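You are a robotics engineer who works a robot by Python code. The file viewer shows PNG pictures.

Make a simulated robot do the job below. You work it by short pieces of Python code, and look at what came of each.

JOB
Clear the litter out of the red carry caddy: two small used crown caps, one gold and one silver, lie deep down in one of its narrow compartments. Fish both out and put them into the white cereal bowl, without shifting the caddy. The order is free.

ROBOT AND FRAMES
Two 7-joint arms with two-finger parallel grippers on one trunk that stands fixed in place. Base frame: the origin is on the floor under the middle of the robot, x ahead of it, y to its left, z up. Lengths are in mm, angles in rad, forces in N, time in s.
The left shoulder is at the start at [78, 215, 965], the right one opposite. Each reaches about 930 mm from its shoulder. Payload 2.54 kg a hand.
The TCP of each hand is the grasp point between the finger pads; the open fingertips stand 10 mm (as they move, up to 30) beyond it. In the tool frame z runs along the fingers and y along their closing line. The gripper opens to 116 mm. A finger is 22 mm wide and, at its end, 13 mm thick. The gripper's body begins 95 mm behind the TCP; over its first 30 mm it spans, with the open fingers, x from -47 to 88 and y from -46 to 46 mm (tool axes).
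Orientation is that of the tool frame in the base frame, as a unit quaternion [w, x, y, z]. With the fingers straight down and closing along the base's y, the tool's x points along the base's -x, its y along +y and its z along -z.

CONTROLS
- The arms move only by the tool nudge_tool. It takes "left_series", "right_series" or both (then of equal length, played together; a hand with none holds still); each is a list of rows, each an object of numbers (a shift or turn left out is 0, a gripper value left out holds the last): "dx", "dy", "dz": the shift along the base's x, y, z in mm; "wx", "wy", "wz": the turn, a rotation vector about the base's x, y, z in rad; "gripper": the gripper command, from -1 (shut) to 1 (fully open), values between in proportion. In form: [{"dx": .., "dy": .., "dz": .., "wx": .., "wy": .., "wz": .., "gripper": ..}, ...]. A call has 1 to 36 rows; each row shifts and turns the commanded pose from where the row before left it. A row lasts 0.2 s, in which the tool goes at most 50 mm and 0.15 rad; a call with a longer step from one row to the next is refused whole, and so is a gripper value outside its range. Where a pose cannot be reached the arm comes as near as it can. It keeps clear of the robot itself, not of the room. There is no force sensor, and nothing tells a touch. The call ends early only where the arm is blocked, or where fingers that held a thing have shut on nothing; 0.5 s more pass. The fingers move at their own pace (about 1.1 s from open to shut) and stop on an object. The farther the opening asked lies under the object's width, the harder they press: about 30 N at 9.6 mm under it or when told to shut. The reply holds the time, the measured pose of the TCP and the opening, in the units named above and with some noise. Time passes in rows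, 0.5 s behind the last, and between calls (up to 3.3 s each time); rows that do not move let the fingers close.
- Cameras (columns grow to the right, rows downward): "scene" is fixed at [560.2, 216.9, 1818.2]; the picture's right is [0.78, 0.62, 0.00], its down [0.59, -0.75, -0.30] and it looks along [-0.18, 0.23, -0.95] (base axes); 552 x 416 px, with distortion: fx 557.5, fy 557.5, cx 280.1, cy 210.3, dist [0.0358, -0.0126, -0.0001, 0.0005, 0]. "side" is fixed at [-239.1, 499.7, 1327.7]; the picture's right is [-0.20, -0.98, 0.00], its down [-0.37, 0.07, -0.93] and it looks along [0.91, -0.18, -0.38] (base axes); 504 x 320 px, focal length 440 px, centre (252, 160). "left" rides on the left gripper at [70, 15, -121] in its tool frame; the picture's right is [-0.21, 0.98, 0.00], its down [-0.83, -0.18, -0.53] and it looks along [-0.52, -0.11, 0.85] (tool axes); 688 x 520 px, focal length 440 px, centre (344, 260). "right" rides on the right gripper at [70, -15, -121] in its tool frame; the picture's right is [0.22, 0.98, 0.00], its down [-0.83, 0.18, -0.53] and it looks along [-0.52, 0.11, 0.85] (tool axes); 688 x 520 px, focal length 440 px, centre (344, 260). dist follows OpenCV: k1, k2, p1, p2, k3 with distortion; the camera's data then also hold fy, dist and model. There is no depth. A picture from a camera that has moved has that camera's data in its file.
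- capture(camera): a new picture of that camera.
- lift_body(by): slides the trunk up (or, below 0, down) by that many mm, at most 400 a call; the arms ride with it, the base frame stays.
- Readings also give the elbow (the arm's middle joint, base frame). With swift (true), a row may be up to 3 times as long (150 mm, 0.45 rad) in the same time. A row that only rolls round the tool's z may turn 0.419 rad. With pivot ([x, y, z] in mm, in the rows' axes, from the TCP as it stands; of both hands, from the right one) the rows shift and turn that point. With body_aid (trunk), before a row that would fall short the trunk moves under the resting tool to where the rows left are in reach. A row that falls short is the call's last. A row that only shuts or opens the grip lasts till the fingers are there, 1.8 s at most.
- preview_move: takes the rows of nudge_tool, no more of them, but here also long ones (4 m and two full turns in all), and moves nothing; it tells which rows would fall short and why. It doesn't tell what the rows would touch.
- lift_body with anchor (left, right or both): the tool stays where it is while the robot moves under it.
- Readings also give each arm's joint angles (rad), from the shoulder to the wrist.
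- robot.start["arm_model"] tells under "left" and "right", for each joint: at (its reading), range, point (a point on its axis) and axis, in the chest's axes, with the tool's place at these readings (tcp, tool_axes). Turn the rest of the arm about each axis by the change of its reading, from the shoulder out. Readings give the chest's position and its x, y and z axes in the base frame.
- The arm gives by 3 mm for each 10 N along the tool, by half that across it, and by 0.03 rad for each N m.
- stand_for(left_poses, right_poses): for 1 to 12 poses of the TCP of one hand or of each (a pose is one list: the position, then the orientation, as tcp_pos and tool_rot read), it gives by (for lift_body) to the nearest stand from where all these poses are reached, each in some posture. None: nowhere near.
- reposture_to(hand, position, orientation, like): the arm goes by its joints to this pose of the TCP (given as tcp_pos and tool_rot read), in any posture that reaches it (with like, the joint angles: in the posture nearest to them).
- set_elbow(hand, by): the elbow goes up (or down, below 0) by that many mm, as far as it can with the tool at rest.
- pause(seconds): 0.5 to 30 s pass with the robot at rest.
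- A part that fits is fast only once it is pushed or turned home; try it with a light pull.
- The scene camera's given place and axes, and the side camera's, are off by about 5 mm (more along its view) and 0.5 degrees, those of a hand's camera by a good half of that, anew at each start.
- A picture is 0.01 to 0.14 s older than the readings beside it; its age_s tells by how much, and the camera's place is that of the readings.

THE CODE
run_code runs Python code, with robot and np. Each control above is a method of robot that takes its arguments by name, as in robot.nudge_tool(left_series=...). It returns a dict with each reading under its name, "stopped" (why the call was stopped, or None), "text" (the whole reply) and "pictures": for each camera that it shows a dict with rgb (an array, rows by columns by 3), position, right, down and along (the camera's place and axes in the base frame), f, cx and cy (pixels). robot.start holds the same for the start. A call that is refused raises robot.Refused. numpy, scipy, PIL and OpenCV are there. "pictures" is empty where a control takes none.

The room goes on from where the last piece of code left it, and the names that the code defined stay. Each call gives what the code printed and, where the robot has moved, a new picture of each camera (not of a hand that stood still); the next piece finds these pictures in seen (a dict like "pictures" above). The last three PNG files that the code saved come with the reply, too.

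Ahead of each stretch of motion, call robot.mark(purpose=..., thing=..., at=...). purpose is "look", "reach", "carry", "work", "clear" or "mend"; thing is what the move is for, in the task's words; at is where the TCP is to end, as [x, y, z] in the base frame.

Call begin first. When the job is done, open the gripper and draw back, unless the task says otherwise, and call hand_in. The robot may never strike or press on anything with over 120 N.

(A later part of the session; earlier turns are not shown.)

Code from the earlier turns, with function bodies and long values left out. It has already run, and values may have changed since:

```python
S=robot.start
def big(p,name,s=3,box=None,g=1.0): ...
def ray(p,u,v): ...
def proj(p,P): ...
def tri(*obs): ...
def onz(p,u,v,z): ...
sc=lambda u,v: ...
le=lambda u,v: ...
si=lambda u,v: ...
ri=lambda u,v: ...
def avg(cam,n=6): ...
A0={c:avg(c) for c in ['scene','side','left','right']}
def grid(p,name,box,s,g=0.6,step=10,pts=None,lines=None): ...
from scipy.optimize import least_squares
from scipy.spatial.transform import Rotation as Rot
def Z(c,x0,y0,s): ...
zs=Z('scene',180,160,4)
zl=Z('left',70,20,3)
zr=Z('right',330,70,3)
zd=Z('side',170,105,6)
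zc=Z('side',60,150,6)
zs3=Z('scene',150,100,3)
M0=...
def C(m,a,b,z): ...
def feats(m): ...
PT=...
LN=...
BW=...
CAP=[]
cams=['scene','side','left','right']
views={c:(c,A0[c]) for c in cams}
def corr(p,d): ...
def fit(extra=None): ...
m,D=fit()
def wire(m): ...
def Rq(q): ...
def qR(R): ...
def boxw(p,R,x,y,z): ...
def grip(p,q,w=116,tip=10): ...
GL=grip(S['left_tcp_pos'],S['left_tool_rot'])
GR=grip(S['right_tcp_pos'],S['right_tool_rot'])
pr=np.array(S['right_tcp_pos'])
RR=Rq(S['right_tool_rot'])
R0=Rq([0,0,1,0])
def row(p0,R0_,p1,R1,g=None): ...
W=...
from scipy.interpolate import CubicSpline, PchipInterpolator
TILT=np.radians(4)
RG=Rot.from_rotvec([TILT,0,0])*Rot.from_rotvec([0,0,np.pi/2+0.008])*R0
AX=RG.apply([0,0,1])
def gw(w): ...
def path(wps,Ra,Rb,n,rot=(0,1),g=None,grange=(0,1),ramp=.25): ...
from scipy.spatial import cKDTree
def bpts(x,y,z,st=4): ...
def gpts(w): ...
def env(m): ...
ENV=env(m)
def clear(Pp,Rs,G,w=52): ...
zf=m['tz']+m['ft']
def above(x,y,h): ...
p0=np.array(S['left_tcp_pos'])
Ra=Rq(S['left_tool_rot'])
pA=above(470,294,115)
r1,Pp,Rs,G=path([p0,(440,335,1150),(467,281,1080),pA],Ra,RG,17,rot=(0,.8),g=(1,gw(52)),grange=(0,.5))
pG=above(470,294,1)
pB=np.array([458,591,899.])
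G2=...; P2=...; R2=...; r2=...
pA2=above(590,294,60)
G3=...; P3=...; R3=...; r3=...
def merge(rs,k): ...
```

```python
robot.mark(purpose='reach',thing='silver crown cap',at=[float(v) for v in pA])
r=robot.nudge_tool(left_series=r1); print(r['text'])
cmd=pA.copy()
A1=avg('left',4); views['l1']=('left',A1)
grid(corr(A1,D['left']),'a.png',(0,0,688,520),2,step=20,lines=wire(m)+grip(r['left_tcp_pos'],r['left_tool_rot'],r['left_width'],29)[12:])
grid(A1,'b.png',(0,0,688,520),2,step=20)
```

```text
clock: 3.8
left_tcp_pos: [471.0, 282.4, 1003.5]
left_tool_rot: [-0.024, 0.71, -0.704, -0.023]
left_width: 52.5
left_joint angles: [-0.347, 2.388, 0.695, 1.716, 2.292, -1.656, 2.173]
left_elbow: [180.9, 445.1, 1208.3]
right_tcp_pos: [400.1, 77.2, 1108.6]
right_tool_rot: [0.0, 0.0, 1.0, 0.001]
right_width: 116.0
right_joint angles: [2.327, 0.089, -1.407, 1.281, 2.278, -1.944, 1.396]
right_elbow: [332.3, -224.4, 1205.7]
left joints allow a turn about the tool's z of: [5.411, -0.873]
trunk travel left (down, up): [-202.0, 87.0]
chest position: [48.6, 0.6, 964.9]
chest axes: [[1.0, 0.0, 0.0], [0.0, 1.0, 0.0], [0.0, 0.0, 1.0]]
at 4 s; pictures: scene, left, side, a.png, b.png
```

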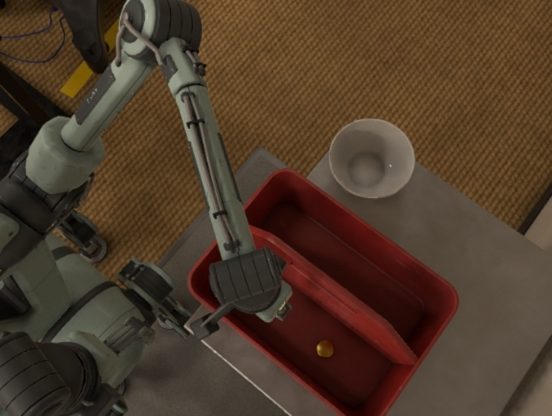

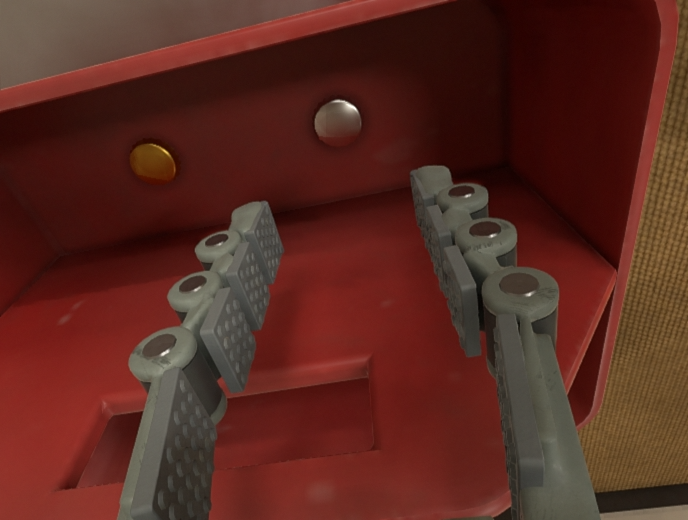

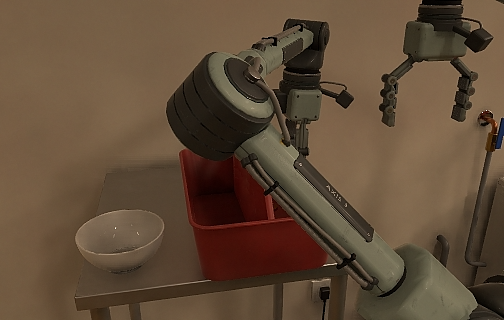

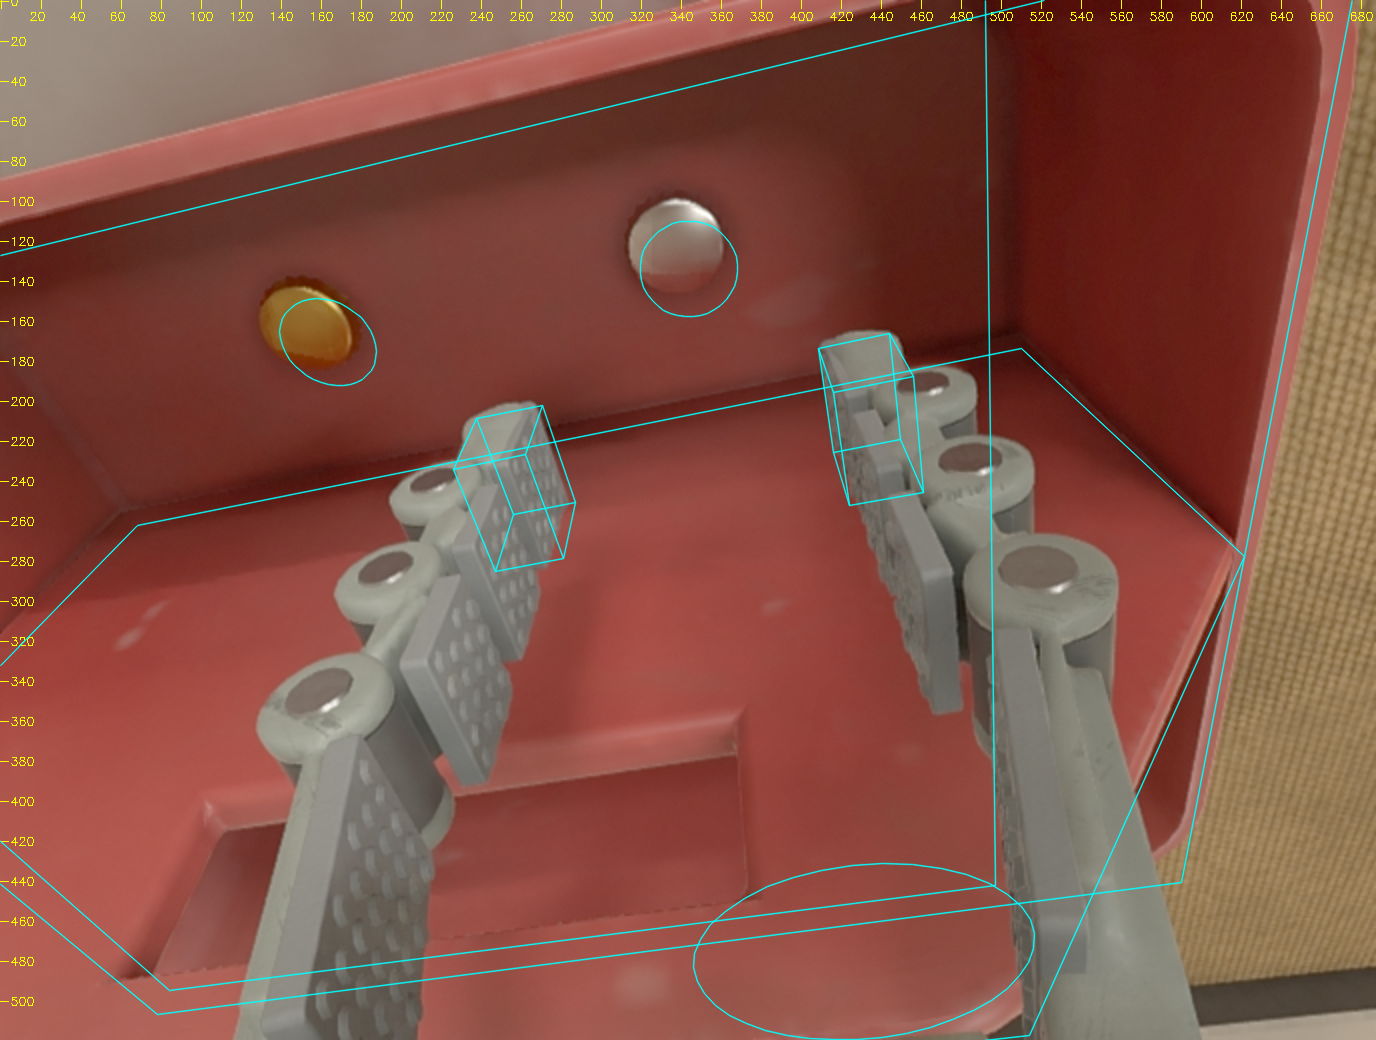

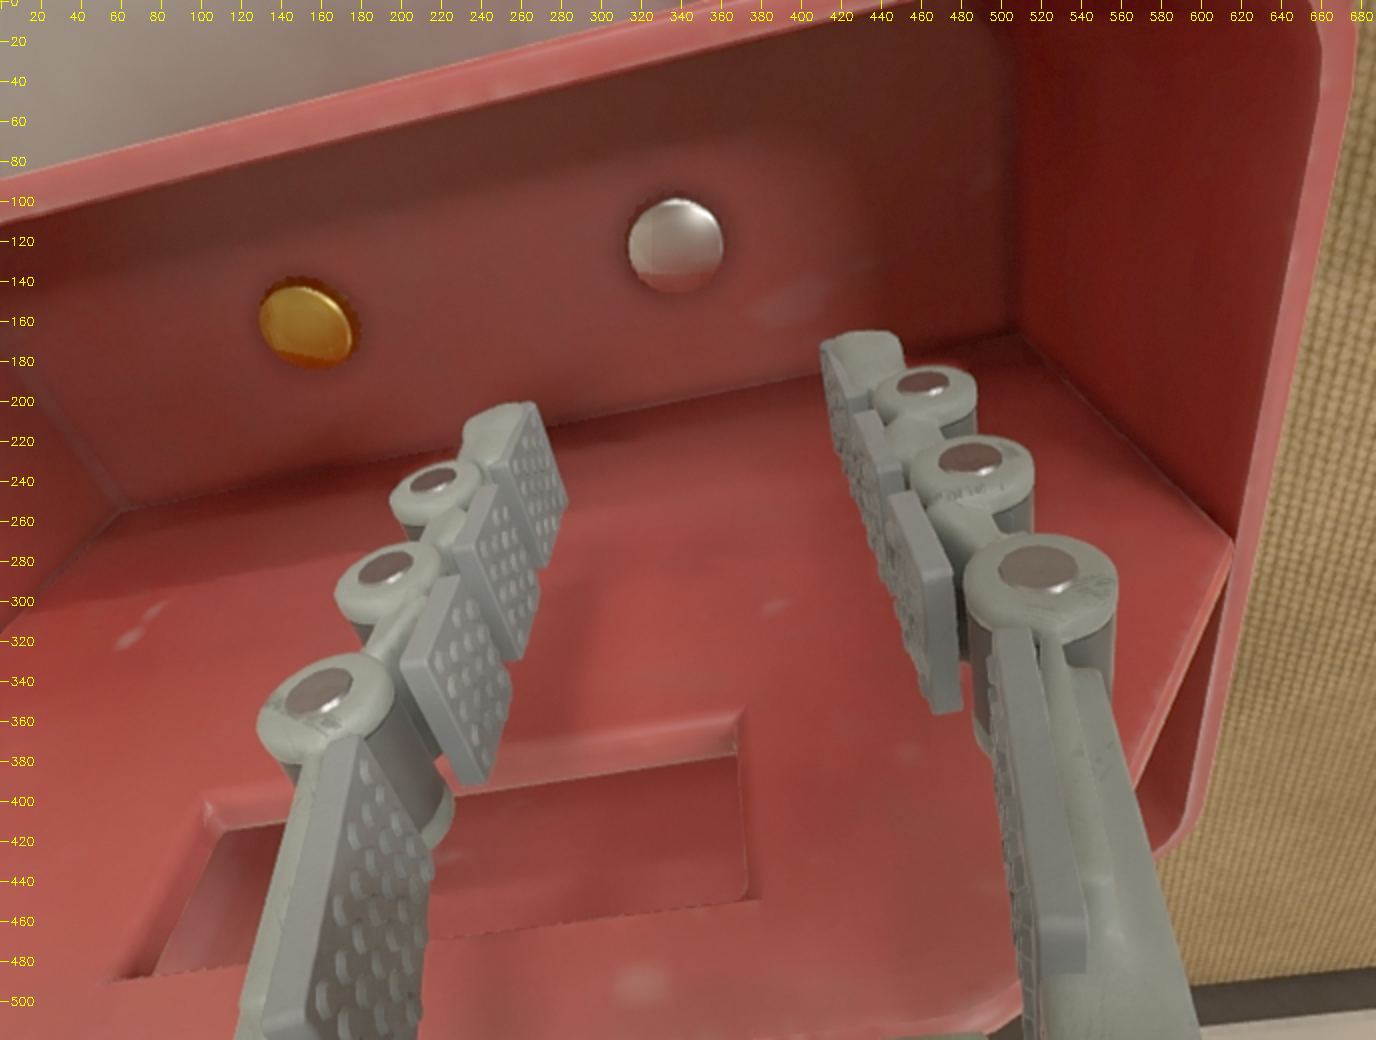

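```python
z1=Z('l1',0,0,2)
PT+=[('dfRF',z1(121,511)),('dfRN',z1(1017,334)),('drRN',z1(1233,541)),('gold',z1(309,323)),('silver',z1(675,243))]
PT=[p for p in PT if not(p[0]=='silver' and p[1][0]=='right')]
LN+=[('rRN','rRF',z1(20,218)),('rRN','rRF',z1(700,51)),('rRN','rLN',z1(1295,230)),('dfRN','dfRF',z1(700,398)),('dtRN','dtRF',z1(850,1031))][:4]
m,D=fit()
grid(A1,'a.png',(220,80,460,270),6)
grid(A1,'b.png',(110,120,200,200),10)
grid(corr(A1,D['left']),'c.png',(0,0,688,520),2,step=20,lines=wire(m)+grip(r['left_tcp_pos'],r['left_tool_rot'],r['left_width'],29)[12:])
```

```text
{'tz': (849.8, 2.6), 'tx0': (383.7, 0.8), 'tx1': (878.8, 2.7), 'ty0': (171.7, 1.2), 'ty1': (666.9, 1.5), 'cx': (534.5, 0.5), 'cy': (348.8, 0.5), 'yaw': (0.007, 0.0), 'L': (172.4, 0.8), 'W': (123.9, 0.7), 'zr': (969.2, 2.1), 'ft': (5.1, 1.3), 'Lf': (160.9, 1.0), 'h': (5.7, 0.3), 'zt': (1060.3, 3.0), 'Lt': (96.9, 2.0), 'bx': (461.5, 1.1), 'by': (592.9, 1.2), 'bz': (919.6, 2.6), 'br': (74.7, 0.6), 'gx': (594.0, 0.9), 'gy': (289.9, 1.0), 'sx': (475.3, 0.7), 'sy': (288.8, 0.8), 'capr': (15.0, 2.0), 'caph': (6.0, 1.0)}
scene [-1.6  4.1 -7.3] [-0.87 -0.07 -0.11]
side [-0.4 -0.2  6.3] [-0.41 -0.04  0.07]
left [-0.  -0.7 -1. ] [-0.04 -0.04  0.05]
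right [-1.6  1.6  4.3] [-0.04 -0.26 -0.05]
[-0.2  0.1 -0.2  0.1 -0.2  0.1  0.3 -0.3  1.1 -0.1  0.1  0.4 -0.3 -0.
 -0.3 -0.5  0.2  0.2  0.6 -0.5 -1.   0.3 -0.2  0.1 -0.2  0.   0.2  0.3
 -0.2  2.  -0.1 -0.3 -0.8 -0.1  0.4 -0.3  0.2 -0.1 -0.4  0.7 -2.8 -0.9
  0.   0.4 -0.4  0.   0.2 -0.2  0.   0.6 -0.5  0.3  0.  -0.2 -0.  -0.1
  1.2  0.8 -1.  -0.9  0.1 -1.9 -0.3  0.9 -0.2 -0.6  0.4 -0.3  0.4  0.7
 -0.3 -0.1  0.8  0.  -0.1  1.   0.1 -0.  -0.3 -0.7  0.2  0.4 -0.7  0.1
  0.1  0.1  0.2  0.5  0.8  0.7 -0.4 -0.2  2.3 -0.  -0.4  1.   0.1 -0.
 -0.5 -0.3 -0.7 -0.1  0.   0.1  0.7 -0.1 -0.2 -0.7 -0.5 -0.6 -0.4 -0.4
  0.1 -0.1 -0.2  0.2  0.   0.9  0.1 -0.3  0.5  0.3 -0.5  1.2 -1.2 -2.2
 -0.2 -0.3 -0.1 -0.1  1.  -1.  -0.1  0.2 -0.  -0.4 -0.3 -0.2 -0.2  0.2
 -0.9  0.8  1.3 -0.2 -1.2 -0.2  0.5  0.   0. ]
at 4 s; pictures: a.png, b.png, c.png
```

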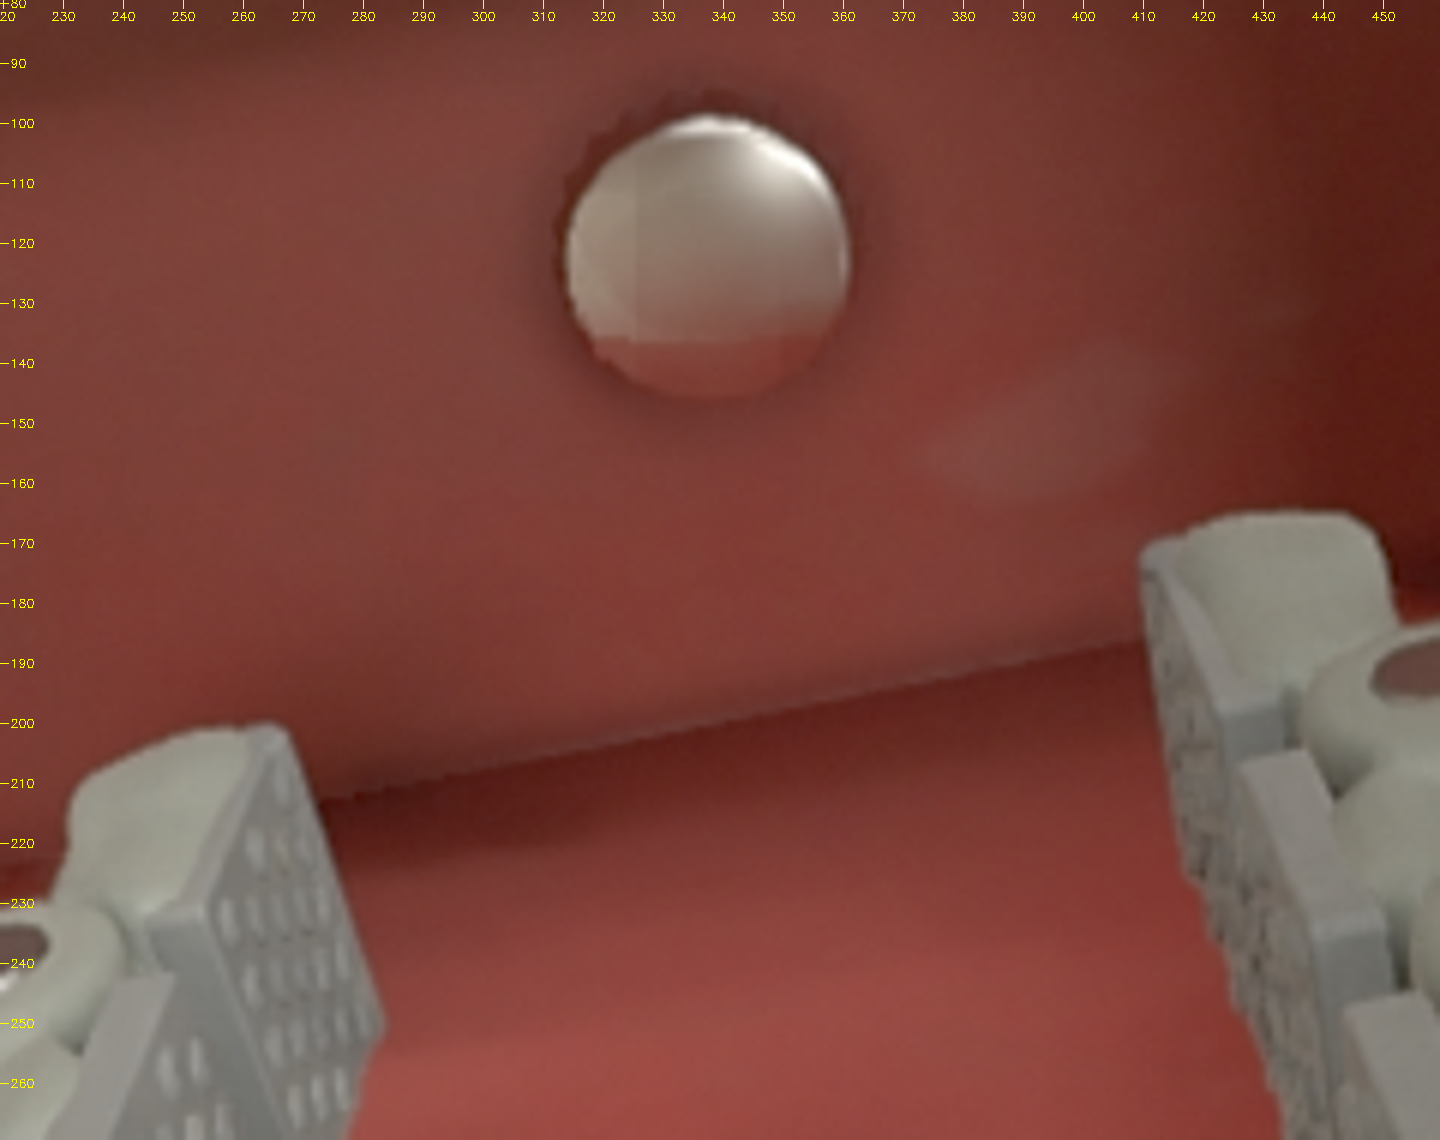

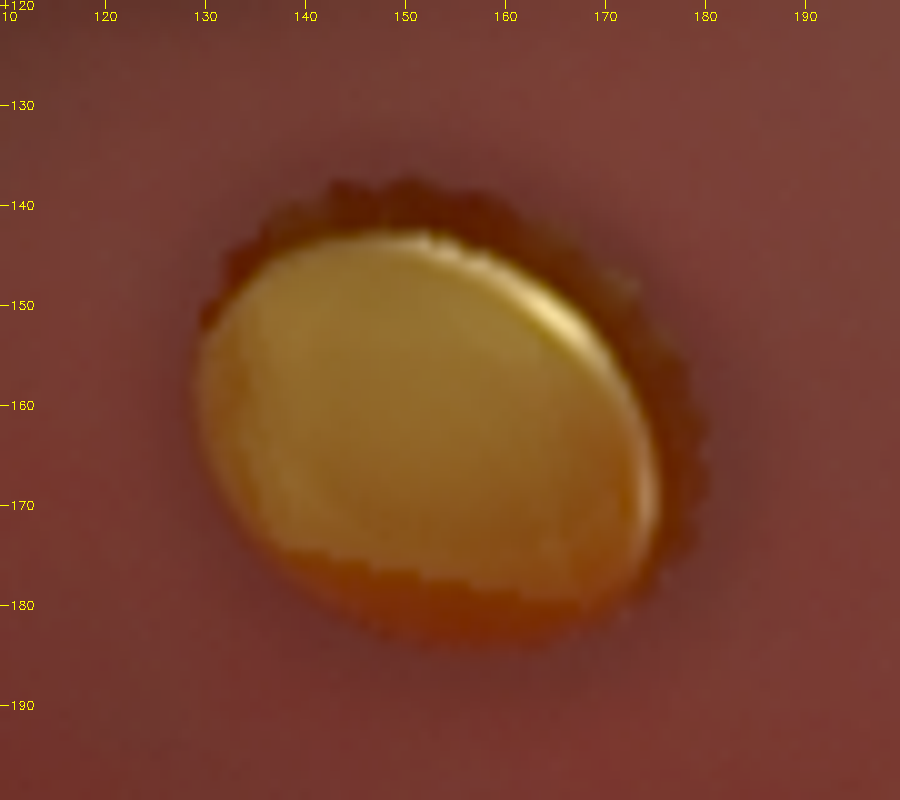

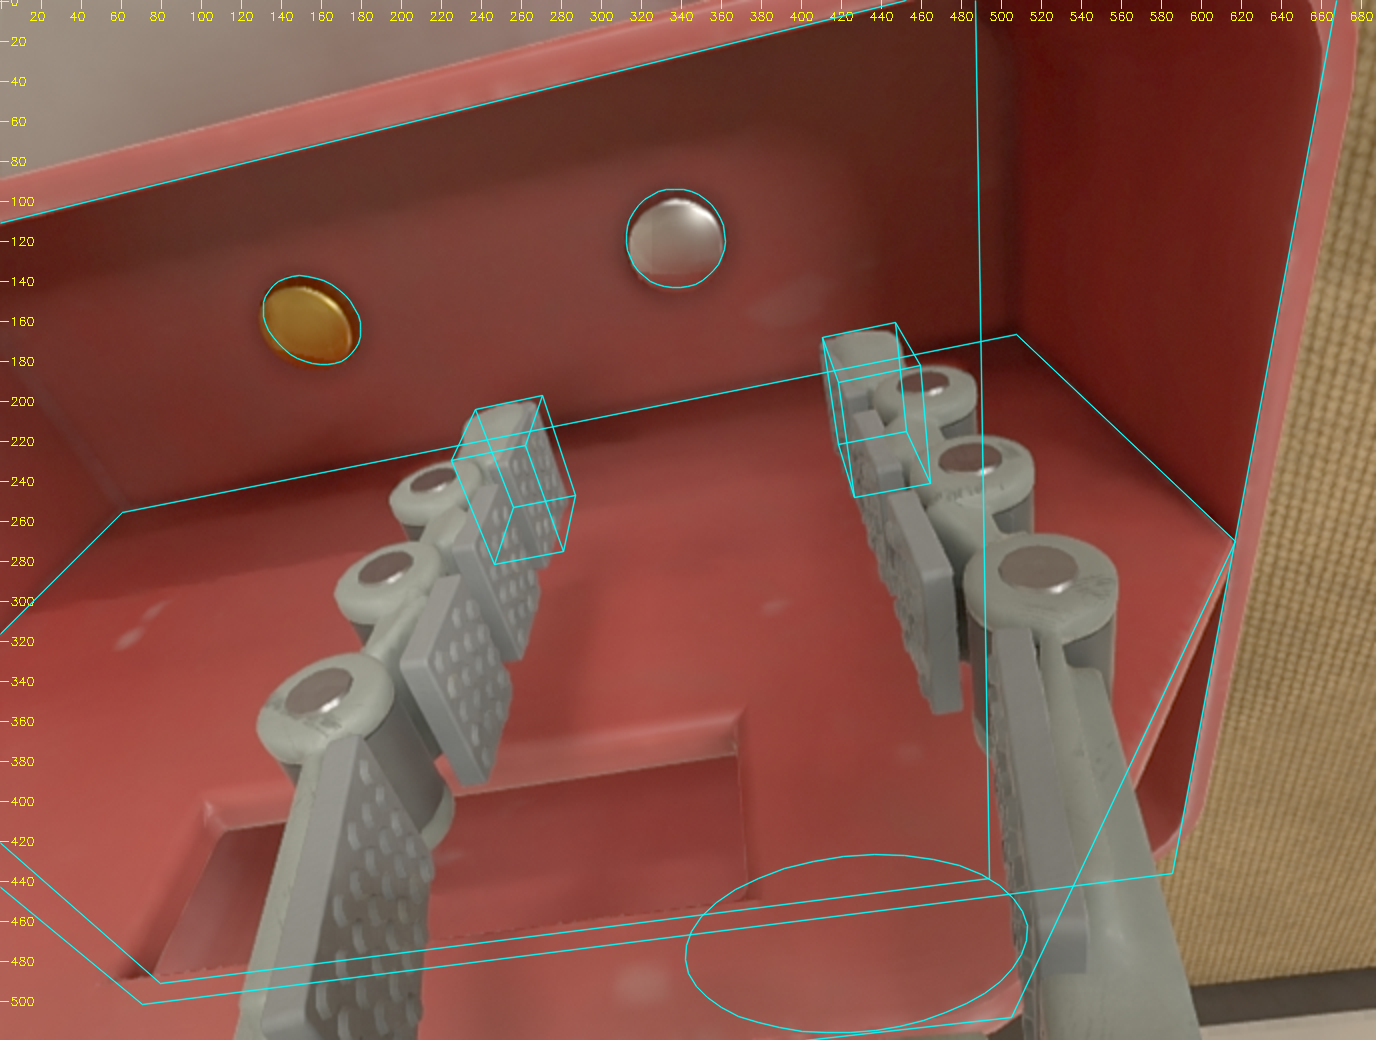

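```python
ENV=env(m); zf=m['tz']+m['ft']
Rold=RG
RG=Rot.from_rotvec([np.radians(2.5),0,0])*Rot.from_rotvec([0,0,np.pi/2+0.008])*R0; AX=RG.apply([0,0,1])
def above(x,y,h): return np.array([x,y,zf])-AX*(30+h)
p1=above(475,289,12)
rows,Pp,Rs,G=path([cmd,p1],Rold,RG,7,ramp=.35); clear(Pp,Rs,G)
robot.mark(purpose='reach',thing='silver crown cap',at=[float(v) for v in p1])
r=robot.nudge_tool(left_series=rows); print(p1,r['text']); cmd=p1.copy()
A2=avg('left',4); views['l2']=('left',A2)
grid(corr(A2,D['left']),'a.png',(0,0,688,520),2,step=20,lines=wire(m)[2:3]+wire(m)[4:]+grip(r['left_tcp_pos'],r['left_tool_rot'],r['left_width'],29)[12:])
grid(A2,'b.png',(220,110,460,300),6)
grid(A2,'c.png',(0,0,688,520),2,step=20)
```

```text
max step 23.5 0.004
clear [44, 43, 41, 23, 16, 15, 13, 13]
[475.         287.16798573 896.85434774] clock: 5.5
left_tcp_pos: [474.0, 285.8, 897.0]
left_tool_rot: [-0.018, 0.71, -0.704, -0.016]
left_width: 52.5
left_joint angles: [-0.445, 2.299, 0.613, 1.904, 2.157, -1.435, 2.246]
left_elbow: [197.1, 468.5, 1177.7]
right_tcp_pos: [400.1, 77.3, 1108.7]
right_tool_rot: [0.0, 0.0, 1.0, 0.001]
right_width: 116.0
right_joint angles: [2.327, 0.089, -1.407, 1.283, 2.278, -1.944, 1.396]
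right_elbow: [331.3, -225.9, 1206.8]
left joints allow a turn about the tool's z of: [5.411, -0.873]
trunk travel left (down, up): [-202.0, 87.0]
chest position: [48.7, 0.7, 965.3]
chest axes: [[1.0, 0.0, -0.0001], [0.0, 1.0, -0.0001], [0.0001, 0.0001, 1.0]]
at 6 s; pictures: scene, left, side, a.png, b.png, c.png
```

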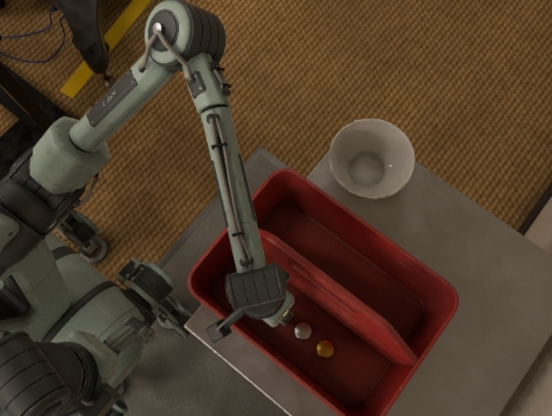

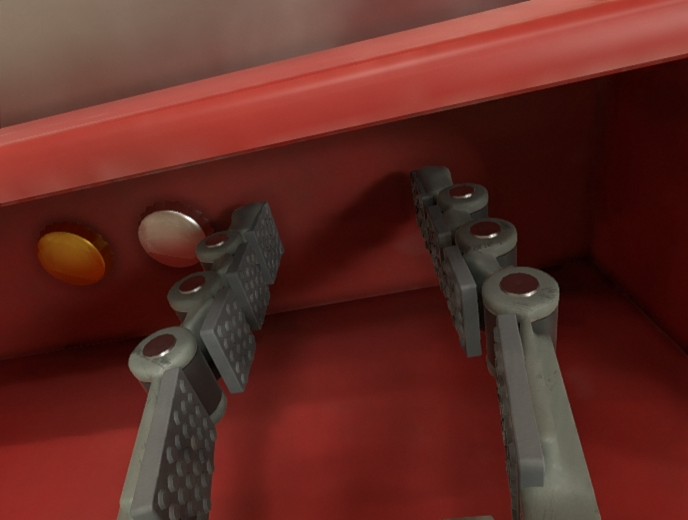

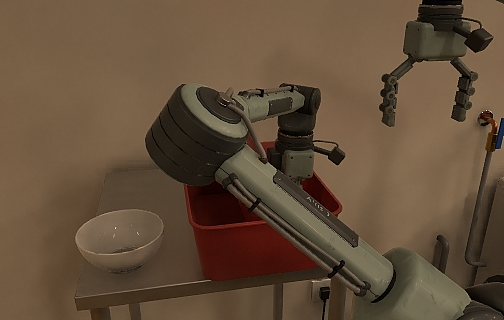

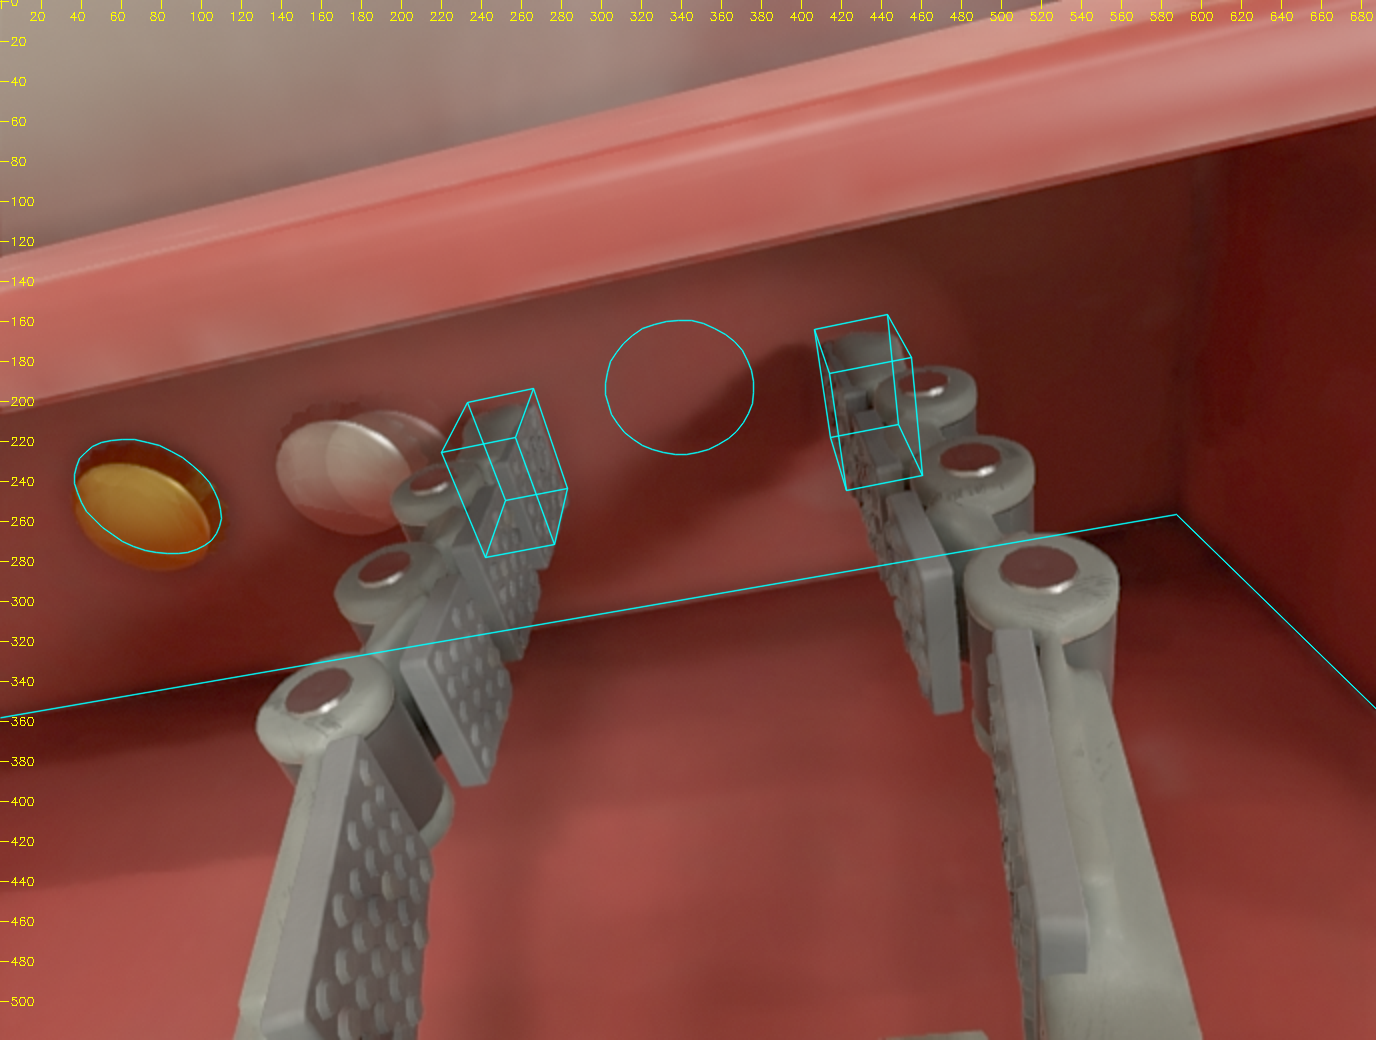

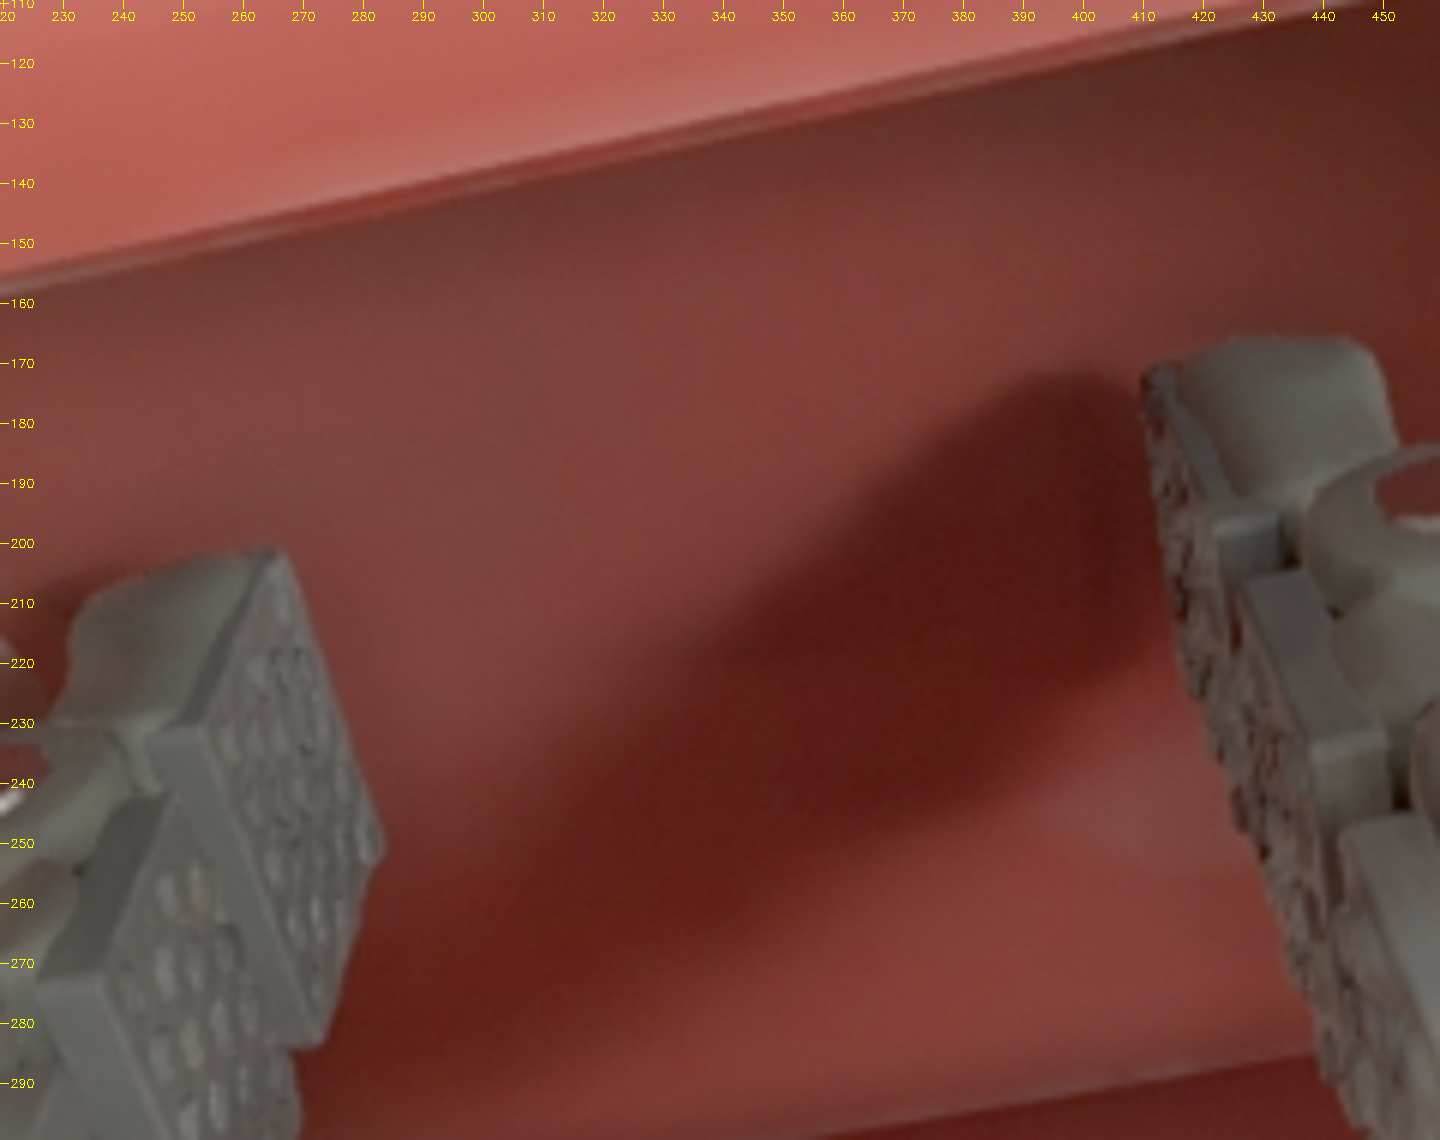

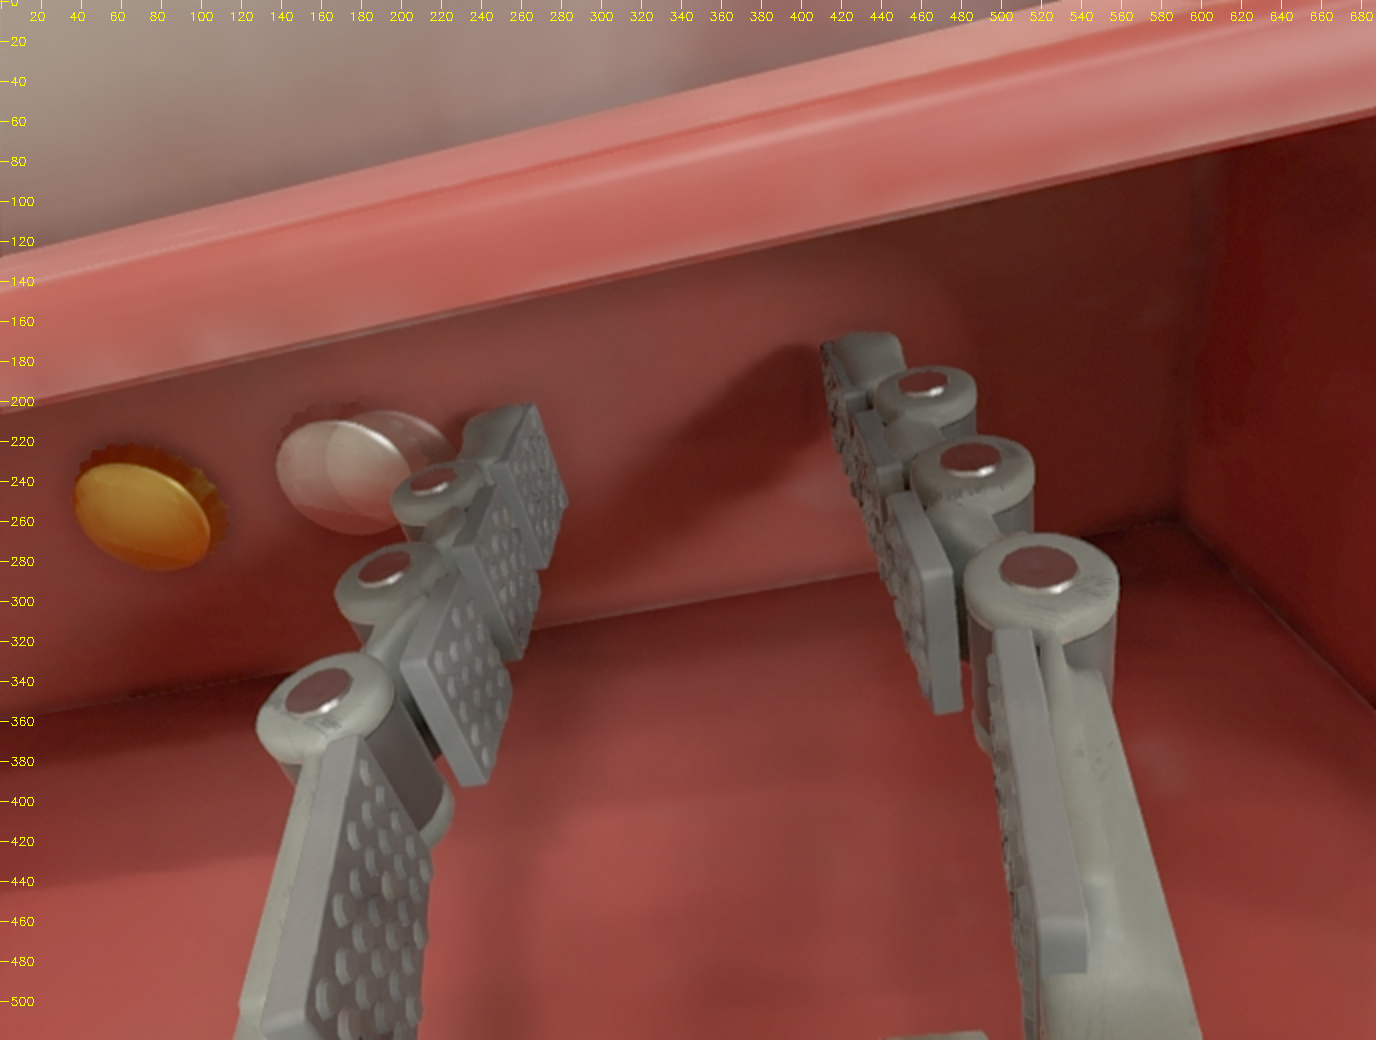

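```python
A2=avg('left',5); views['l2']=('left',A2); S2=avg('scene',4)
A2b=avg('left',2)
print('change',np.abs(A2['rgb']-A2b['rgb'])[190:280,130:230].mean(),np.abs(A2['rgb']-A2b['rgb'])[210:290,30:120].mean())
print(robot.capture(camera='left')['text'], A2['position'],A1['position'])
grid(A2,'a.png',(20,170,300,310),5)
grid(corr(S2,D['scene']),'b.png',(180,110,470,416),4,lines=wire(m))
```

```text
change 1.0620592592592593 0.9688333333333333
taken [ 458.2  211.2 1014.9] [ 456.6  204.4 1119.8]
at 6 s; pictures: a.png, b.png
```

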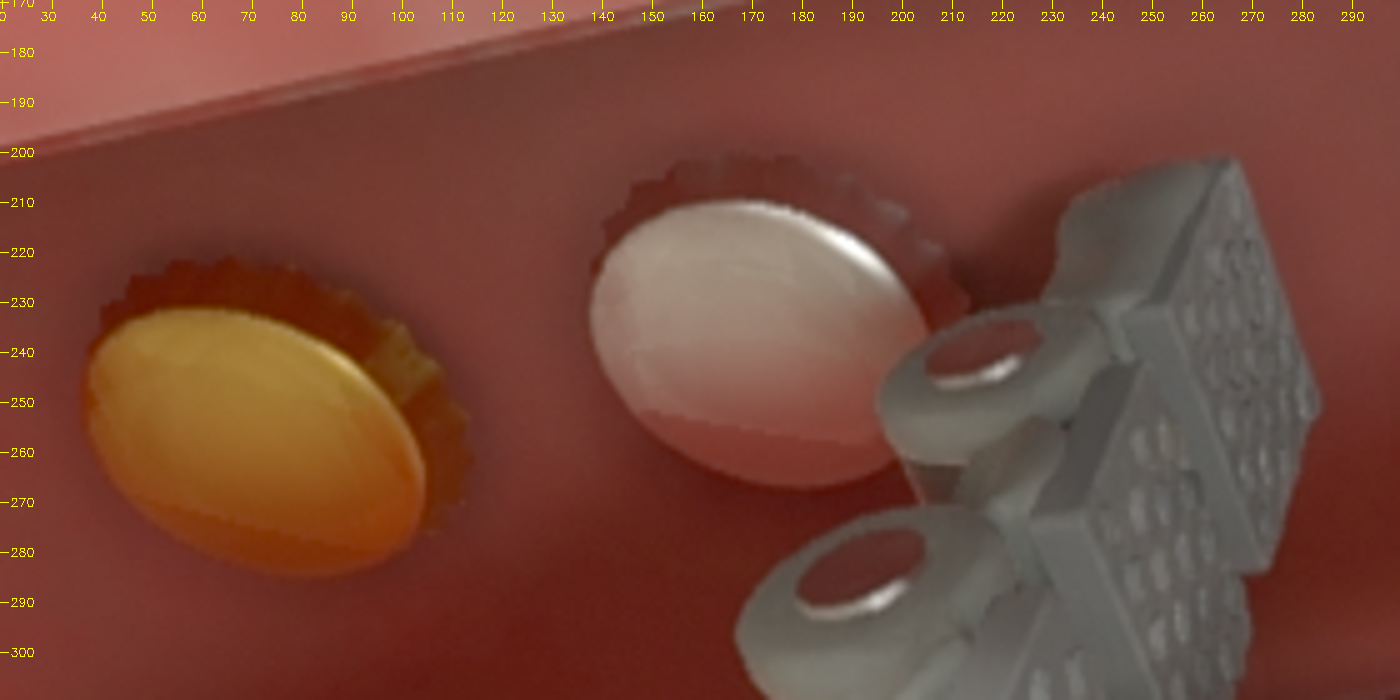

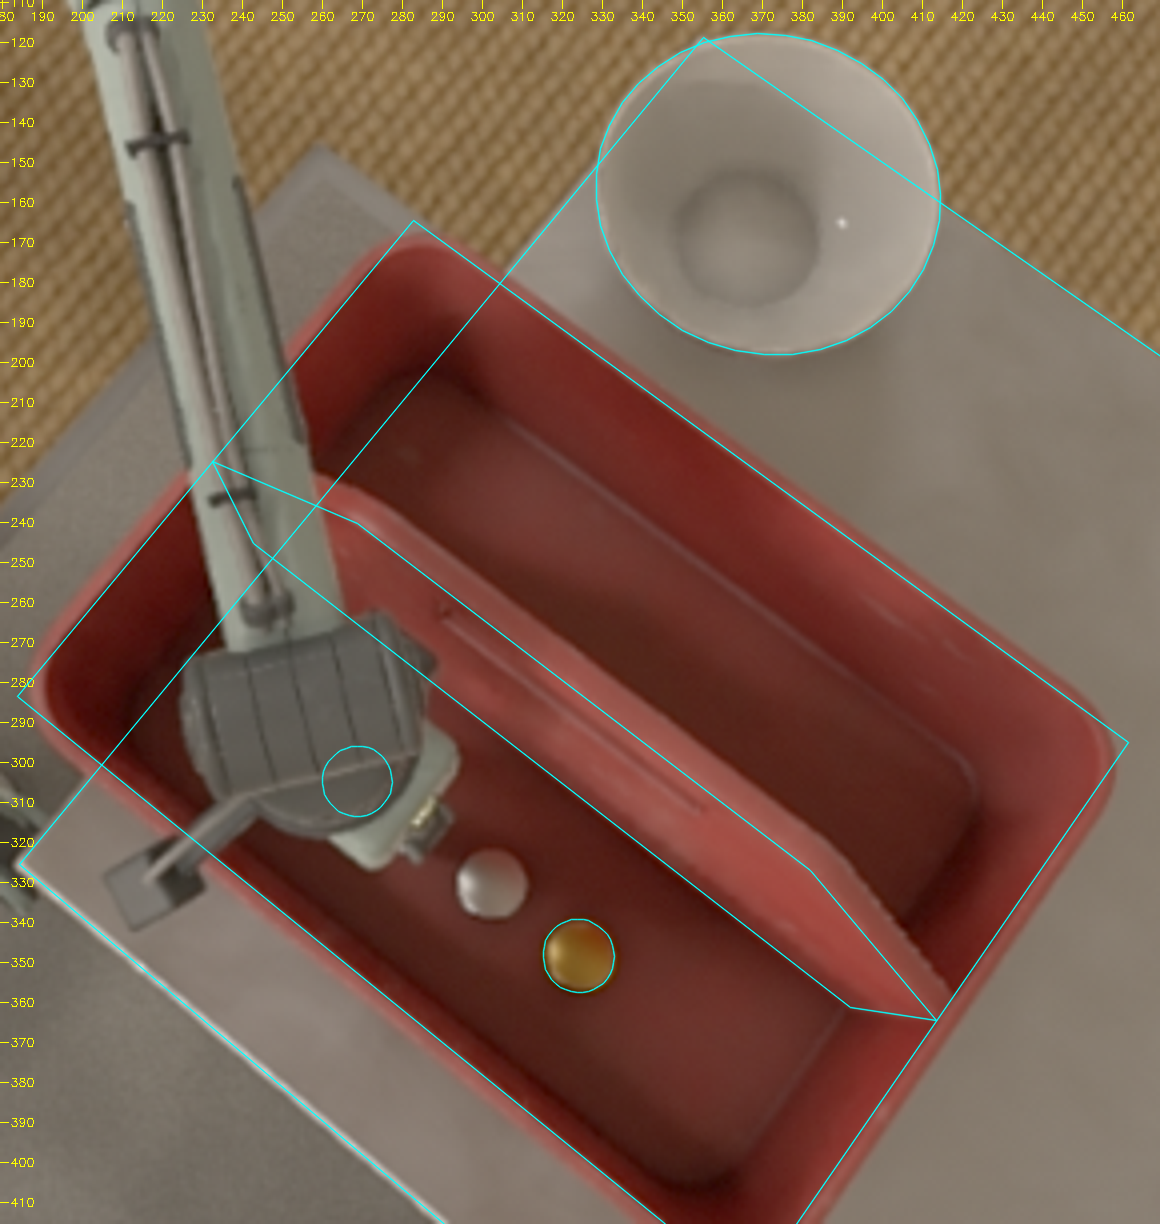

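```python
z2=Z('l2',20,170,5); z2f=Z('l2',0,0,2); zg=Z('l1',110,120,10); zv=Z('l1',220,80,6)
M0.update(m); M0.update(nx=548,ny=290)
CAP=[('g',0.3,0,z2(*a)) for a in[(100,310),(133,272),(228,256),(335,278),(440,362),(472,420),(465,490),(440,530)]]+[('n',.3,0,z2(*a)) for a in[(603,218),(637,180),(745,153),(850,172),(945,250),(970,300)]]
CAP+=[('g',5,1.3,z2(*a)) for a in[(82,390),(150,510),(305,577),(400,545)]]+[('n',5,1.3,z2(*a)) for a in[(590,315),(660,435),(805,488)]]
CAP+=[('g',.3,0,zg(*a)) for a in[(203,305),(228,250),(340,181),(410,177),(640,285),(705,410),(700,520)]]+[('g',5,1.3,zg(*a)) for a in[(195,380),(280,570),(510,648)]]
PT=[p for p in PT if not(p[0]=='gold' and p[1][0]=='right')]+[('dfRN',z2f(1178,516))]
LN+=[('dfRN','dfRF',z2f(130,695)),('dfRN','dfRF',z2f(720,600))]
m,D=fit(); zf=m['tz']+m['ft']; ENV=env(m); print('floor',zf)
Rc=np.array([A0['left'][k] for k in('right','down','along')]).T; Rct=Rq(S['left_tool_rot']).inv().as_matrix()@Rc
def tray(u,v): return Rct@np.array([(u-344)/439.5,(v-260)/439.5,1])
ct=np.array([70,15,-121.])
for a,b in [((169.5,242),(267.5,201.3)),((518.3,171.5),(409.8,170.8)),((194,292),(283.7,250.5))]:
    d=tray(*a); X=ct+d*131/d[2]; e=tray(*b); Y=ct+e*(X[0]-70)/e[0]; print(X.round(1),Y.round(1))
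def Rgr(yaw,tilt): return Rot.from_rotvec([0,0,np.radians(yaw)])*Rot.from_rotvec([0,-np.radians(tilt),0])*R0
for yaw,tilt in[(55,3.5),(50,3.5),(45,3.5),(45,4),(40,4)]:
    Rn=Rgr(yaw,tilt); p=np.array([m['nx'],m['ny'],zf])-Rn.apply([0,0,31]); Gp=p+Rn.apply(gpts(42)); lo=Gp[Gp[:,2]<zf+8]
    print(yaw,tilt,Rn.apply([0,0,1]).round(3),ENV.query(Gp)[0].min().round(1),(np.hypot(lo[:,0]-m['gx'],lo[:,1]-m['gy']).min()-m['capr']).round(1))
```

```text
{'tz': (849.5, 2.6), 'tx0': (383.9, 0.8), 'tx1': (880.5, 2.5), 'ty0': (171.6, 1.1), 'ty1': (667.6, 1.2), 'cx': (534.7, 0.5), 'cy': (348.9, 0.5), 'yaw': (0.006, 0.0), 'L': (172.7, 0.7), 'W': (124.5, 0.6), 'zr': (968.7, 2.2), 'ft': (5.0, 1.2), 'Lf': (161.3, 0.7), 'h': (5.6, 0.3), 'zt': (1060.3, 3.1), 'Lt': (97.3, 2.0), 'bx': (461.7, 1.1), 'by': (593.3, 1.0), 'bz': (919.5, 2.6), 'br': (74.8, 0.5), 'gx': (593.9, 0.7), 'gy': (290.4, 0.7), 'sx': (475.5, 0.7), 'sy': (288.6, 0.8), 'capr': (15.8, 0.1), 'caph': (6.0, 1.0), 'nx': (547.1, 0.6), 'ny': (291.0, 0.7)}
scene [-1.8  4.4 -8.5] [-0.85 -0.05 -0.11]
side [-0.5  0.1  5.6] [-0.4  -0.04  0.1 ]
left [-1.1 -1.7 -1.3] [-0.18  0.11  0.14]
right [-2.3  1.3  4.6] [-0.1  -0.2  -0.03]
[-0.1  0.1 -0.2 -0.  -0.2  0.1  0.3 -0.4  1.2 -0.   0.   0.4 -0.3 -0.1
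 -0.3 -0.9  0.1  0.3  0.6 -0.6 -1.5 -0.2 -0.1  0.1  0.1  0.   0.3  0.3
 -0.3  1.8 -0.1 -0.7 -0.7 -0.2  0.1  0.  -0.  -0.2 -0.5  0.3  0.   0.3
 -0.3  0.1  0.2 -0.1  0.1  0.6 -0.4  0.4 -0.1 -0.2 -0.  -0.2  1.2  0.7
 -0.9 -0.8  0.4 -1.8 -0.   0.9 -0.2 -0.6  0.3 -0.3  0.   1.4 -0.   0.2
  0.9  0.5  0.9  2.2  0.1  0.  -0.6 -0.7 -0.2 -0.8  0.1  0.4 -0.7  0.1
 -0.1  0.1  0.1  0.9  1.1  0.2 -0.6 -0.2  2.2  0.  -0.5  0.5 -0.5 -0.1
 -0.5 -0.5 -1.  -0.1  0.   0.1  0.8  0.2  0.2 -0.2 -0.1  0.9 -2.8 -0.6
 -0.4 -0.4  0.  -0.1 -0.2  0.2  0.1  0.9  0.1 -0.3  0.4  0.3 -0.7 -0.2
 -1.   0.2  0.2  0.7  0.3  1.3  0.7  0.5 -0.8  0.3  0.1  0.1 -1.8 -1.1
  1.  -0.2 -0.3 -0.1  0.4  0.9  0.9  0.4  0.  -0.3 -1.  -1.3  0.5  0.5
 -1.1 -0.5  1.3 -1.4 -2.1 -0.1 -0.3 -0.1  0.   0.9 -1.  -0.1  0.2 -0.6
 -0.9 -0.4 -0.8  0.5  0.6 -1.2  0.6  1.4 -0.4 -0.9 -0.1  0.5  0.4  0. ]
floor 854.5042151068504
[  9.1 -59.8  10. ] [  9.1 -27.3  28. ]
[ 9.3 57.5 10. ] [ 9.3 25.7 28.6]
[-12.6 -59.9  10. ] [-12.6 -27.6  28.2]
55 3.5 [ 0.035  0.05  -0.998] 6.1 0.1
50 3.5 [ 0.039  0.047 -0.998] 5.1 2.9
45 3.5 [ 0.043  0.043 -0.998] 4.1 6.0
45 4 [ 0.049  0.049 -0.998] 5.4 6.0
40 4 [ 0.053  0.045 -0.998] 4.7 8.8
at 6 s; pictures: none, as the robot has not moved
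```

```python
Rold=RG
RS=Rot.from_rotvec([np.radians(.7),0,0])*Rgr(43,4)
def over(x,y,h,R,off=1.5): return np.array([x,y,zf+h])-R.apply([-off,0,30])
p2=over(m['nx'],m['ny'],10,RS)
mid=(cmd+p2)/2+[0,-2,7]
rows,Pp,Rs,G=path([cmd,mid,p2],Rold,RS,8,g=(gw(52),gw(43)),grange=(0,.1),ramp=.35); clear(Pp,Rs,G)
print(robot.preview_move(left_series=rows)['text'])
robot.mark(purpose='reach',thing='silver crown cap',at=[float(v) for v in p2])
r=robot.nudge_tool(left_series=rows); print(p2,qR(RS),r['text']); cmd=p2.copy()
robot.capture(camera='left');robot.capture(camera='left')
A3=avg('left',4); views['l3']=('left',A3)
m['sx'],m['sy']=m['nx'],m['ny']
def foot(r):
    R=Rq(r['left_tool_rot']);p=np.array(r['left_tcp_pos']);w=r['left_width']/2;L=[]
    for s in(-1,1):
        q=p+R.apply([[11,s*w,29],[11,s*(w+13),29],[-11,s*(w+13),29],[-11,s*w,29],[11,s*w,29]]);q[:,2]=zf;L.append(q)
    return L
grid(corr(A3,D['left']),'a.png',(170,90,520,400),4,step=20,lines=wire(m)[2:3]+wire(m)[4:]+foot(r))
```

```text
max step 13.7 0.122
clear [13, 13, 12, 12, 13, 11, 9, 8, 7]
every row is in reach
[544.46528292 288.18948223 894.29437246] [np.float64(0.03470794985005527), np.float64(-0.3660727766952067), np.float64(0.9297553003017786), np.float64(0.018470569580194867)] clock: 7.7
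left_tcp_pos: [544.9, 288.3, 894.2]
left_tool_rot: [0.035, -0.364, 0.931, 0.017]
left_width: 43.4
left_joint angles: [-0.651, 2.351, 0.752, 1.695, 2.08, -1.435, 1.363]
left_elbow: [244.9, 454.4, 1159.6]
right_tcp_pos: [400.1, 77.2, 1108.6]
right_tool_rot: [0.0, 0.0, 1.0, 0.001]
right_width: 116.0
right_joint angles: [2.327, 0.089, -1.407, 1.283, 2.278, -1.944, 1.396]
right_elbow: [331.3, -225.9, 1206.8]
left joints allow a turn about the tool's z of: [4.363, -1.745]
trunk travel left (down, up): [-202.0, 87.0]
chest position: [48.6, 0.6, 965.2]
chest axes: [[1.0, 0.0, -0.0001], [0.0, 1.0, 0.0], [0.0001, 0.0, 1.0]]
at 8 s; pictures: scene, left, side, a.png
```

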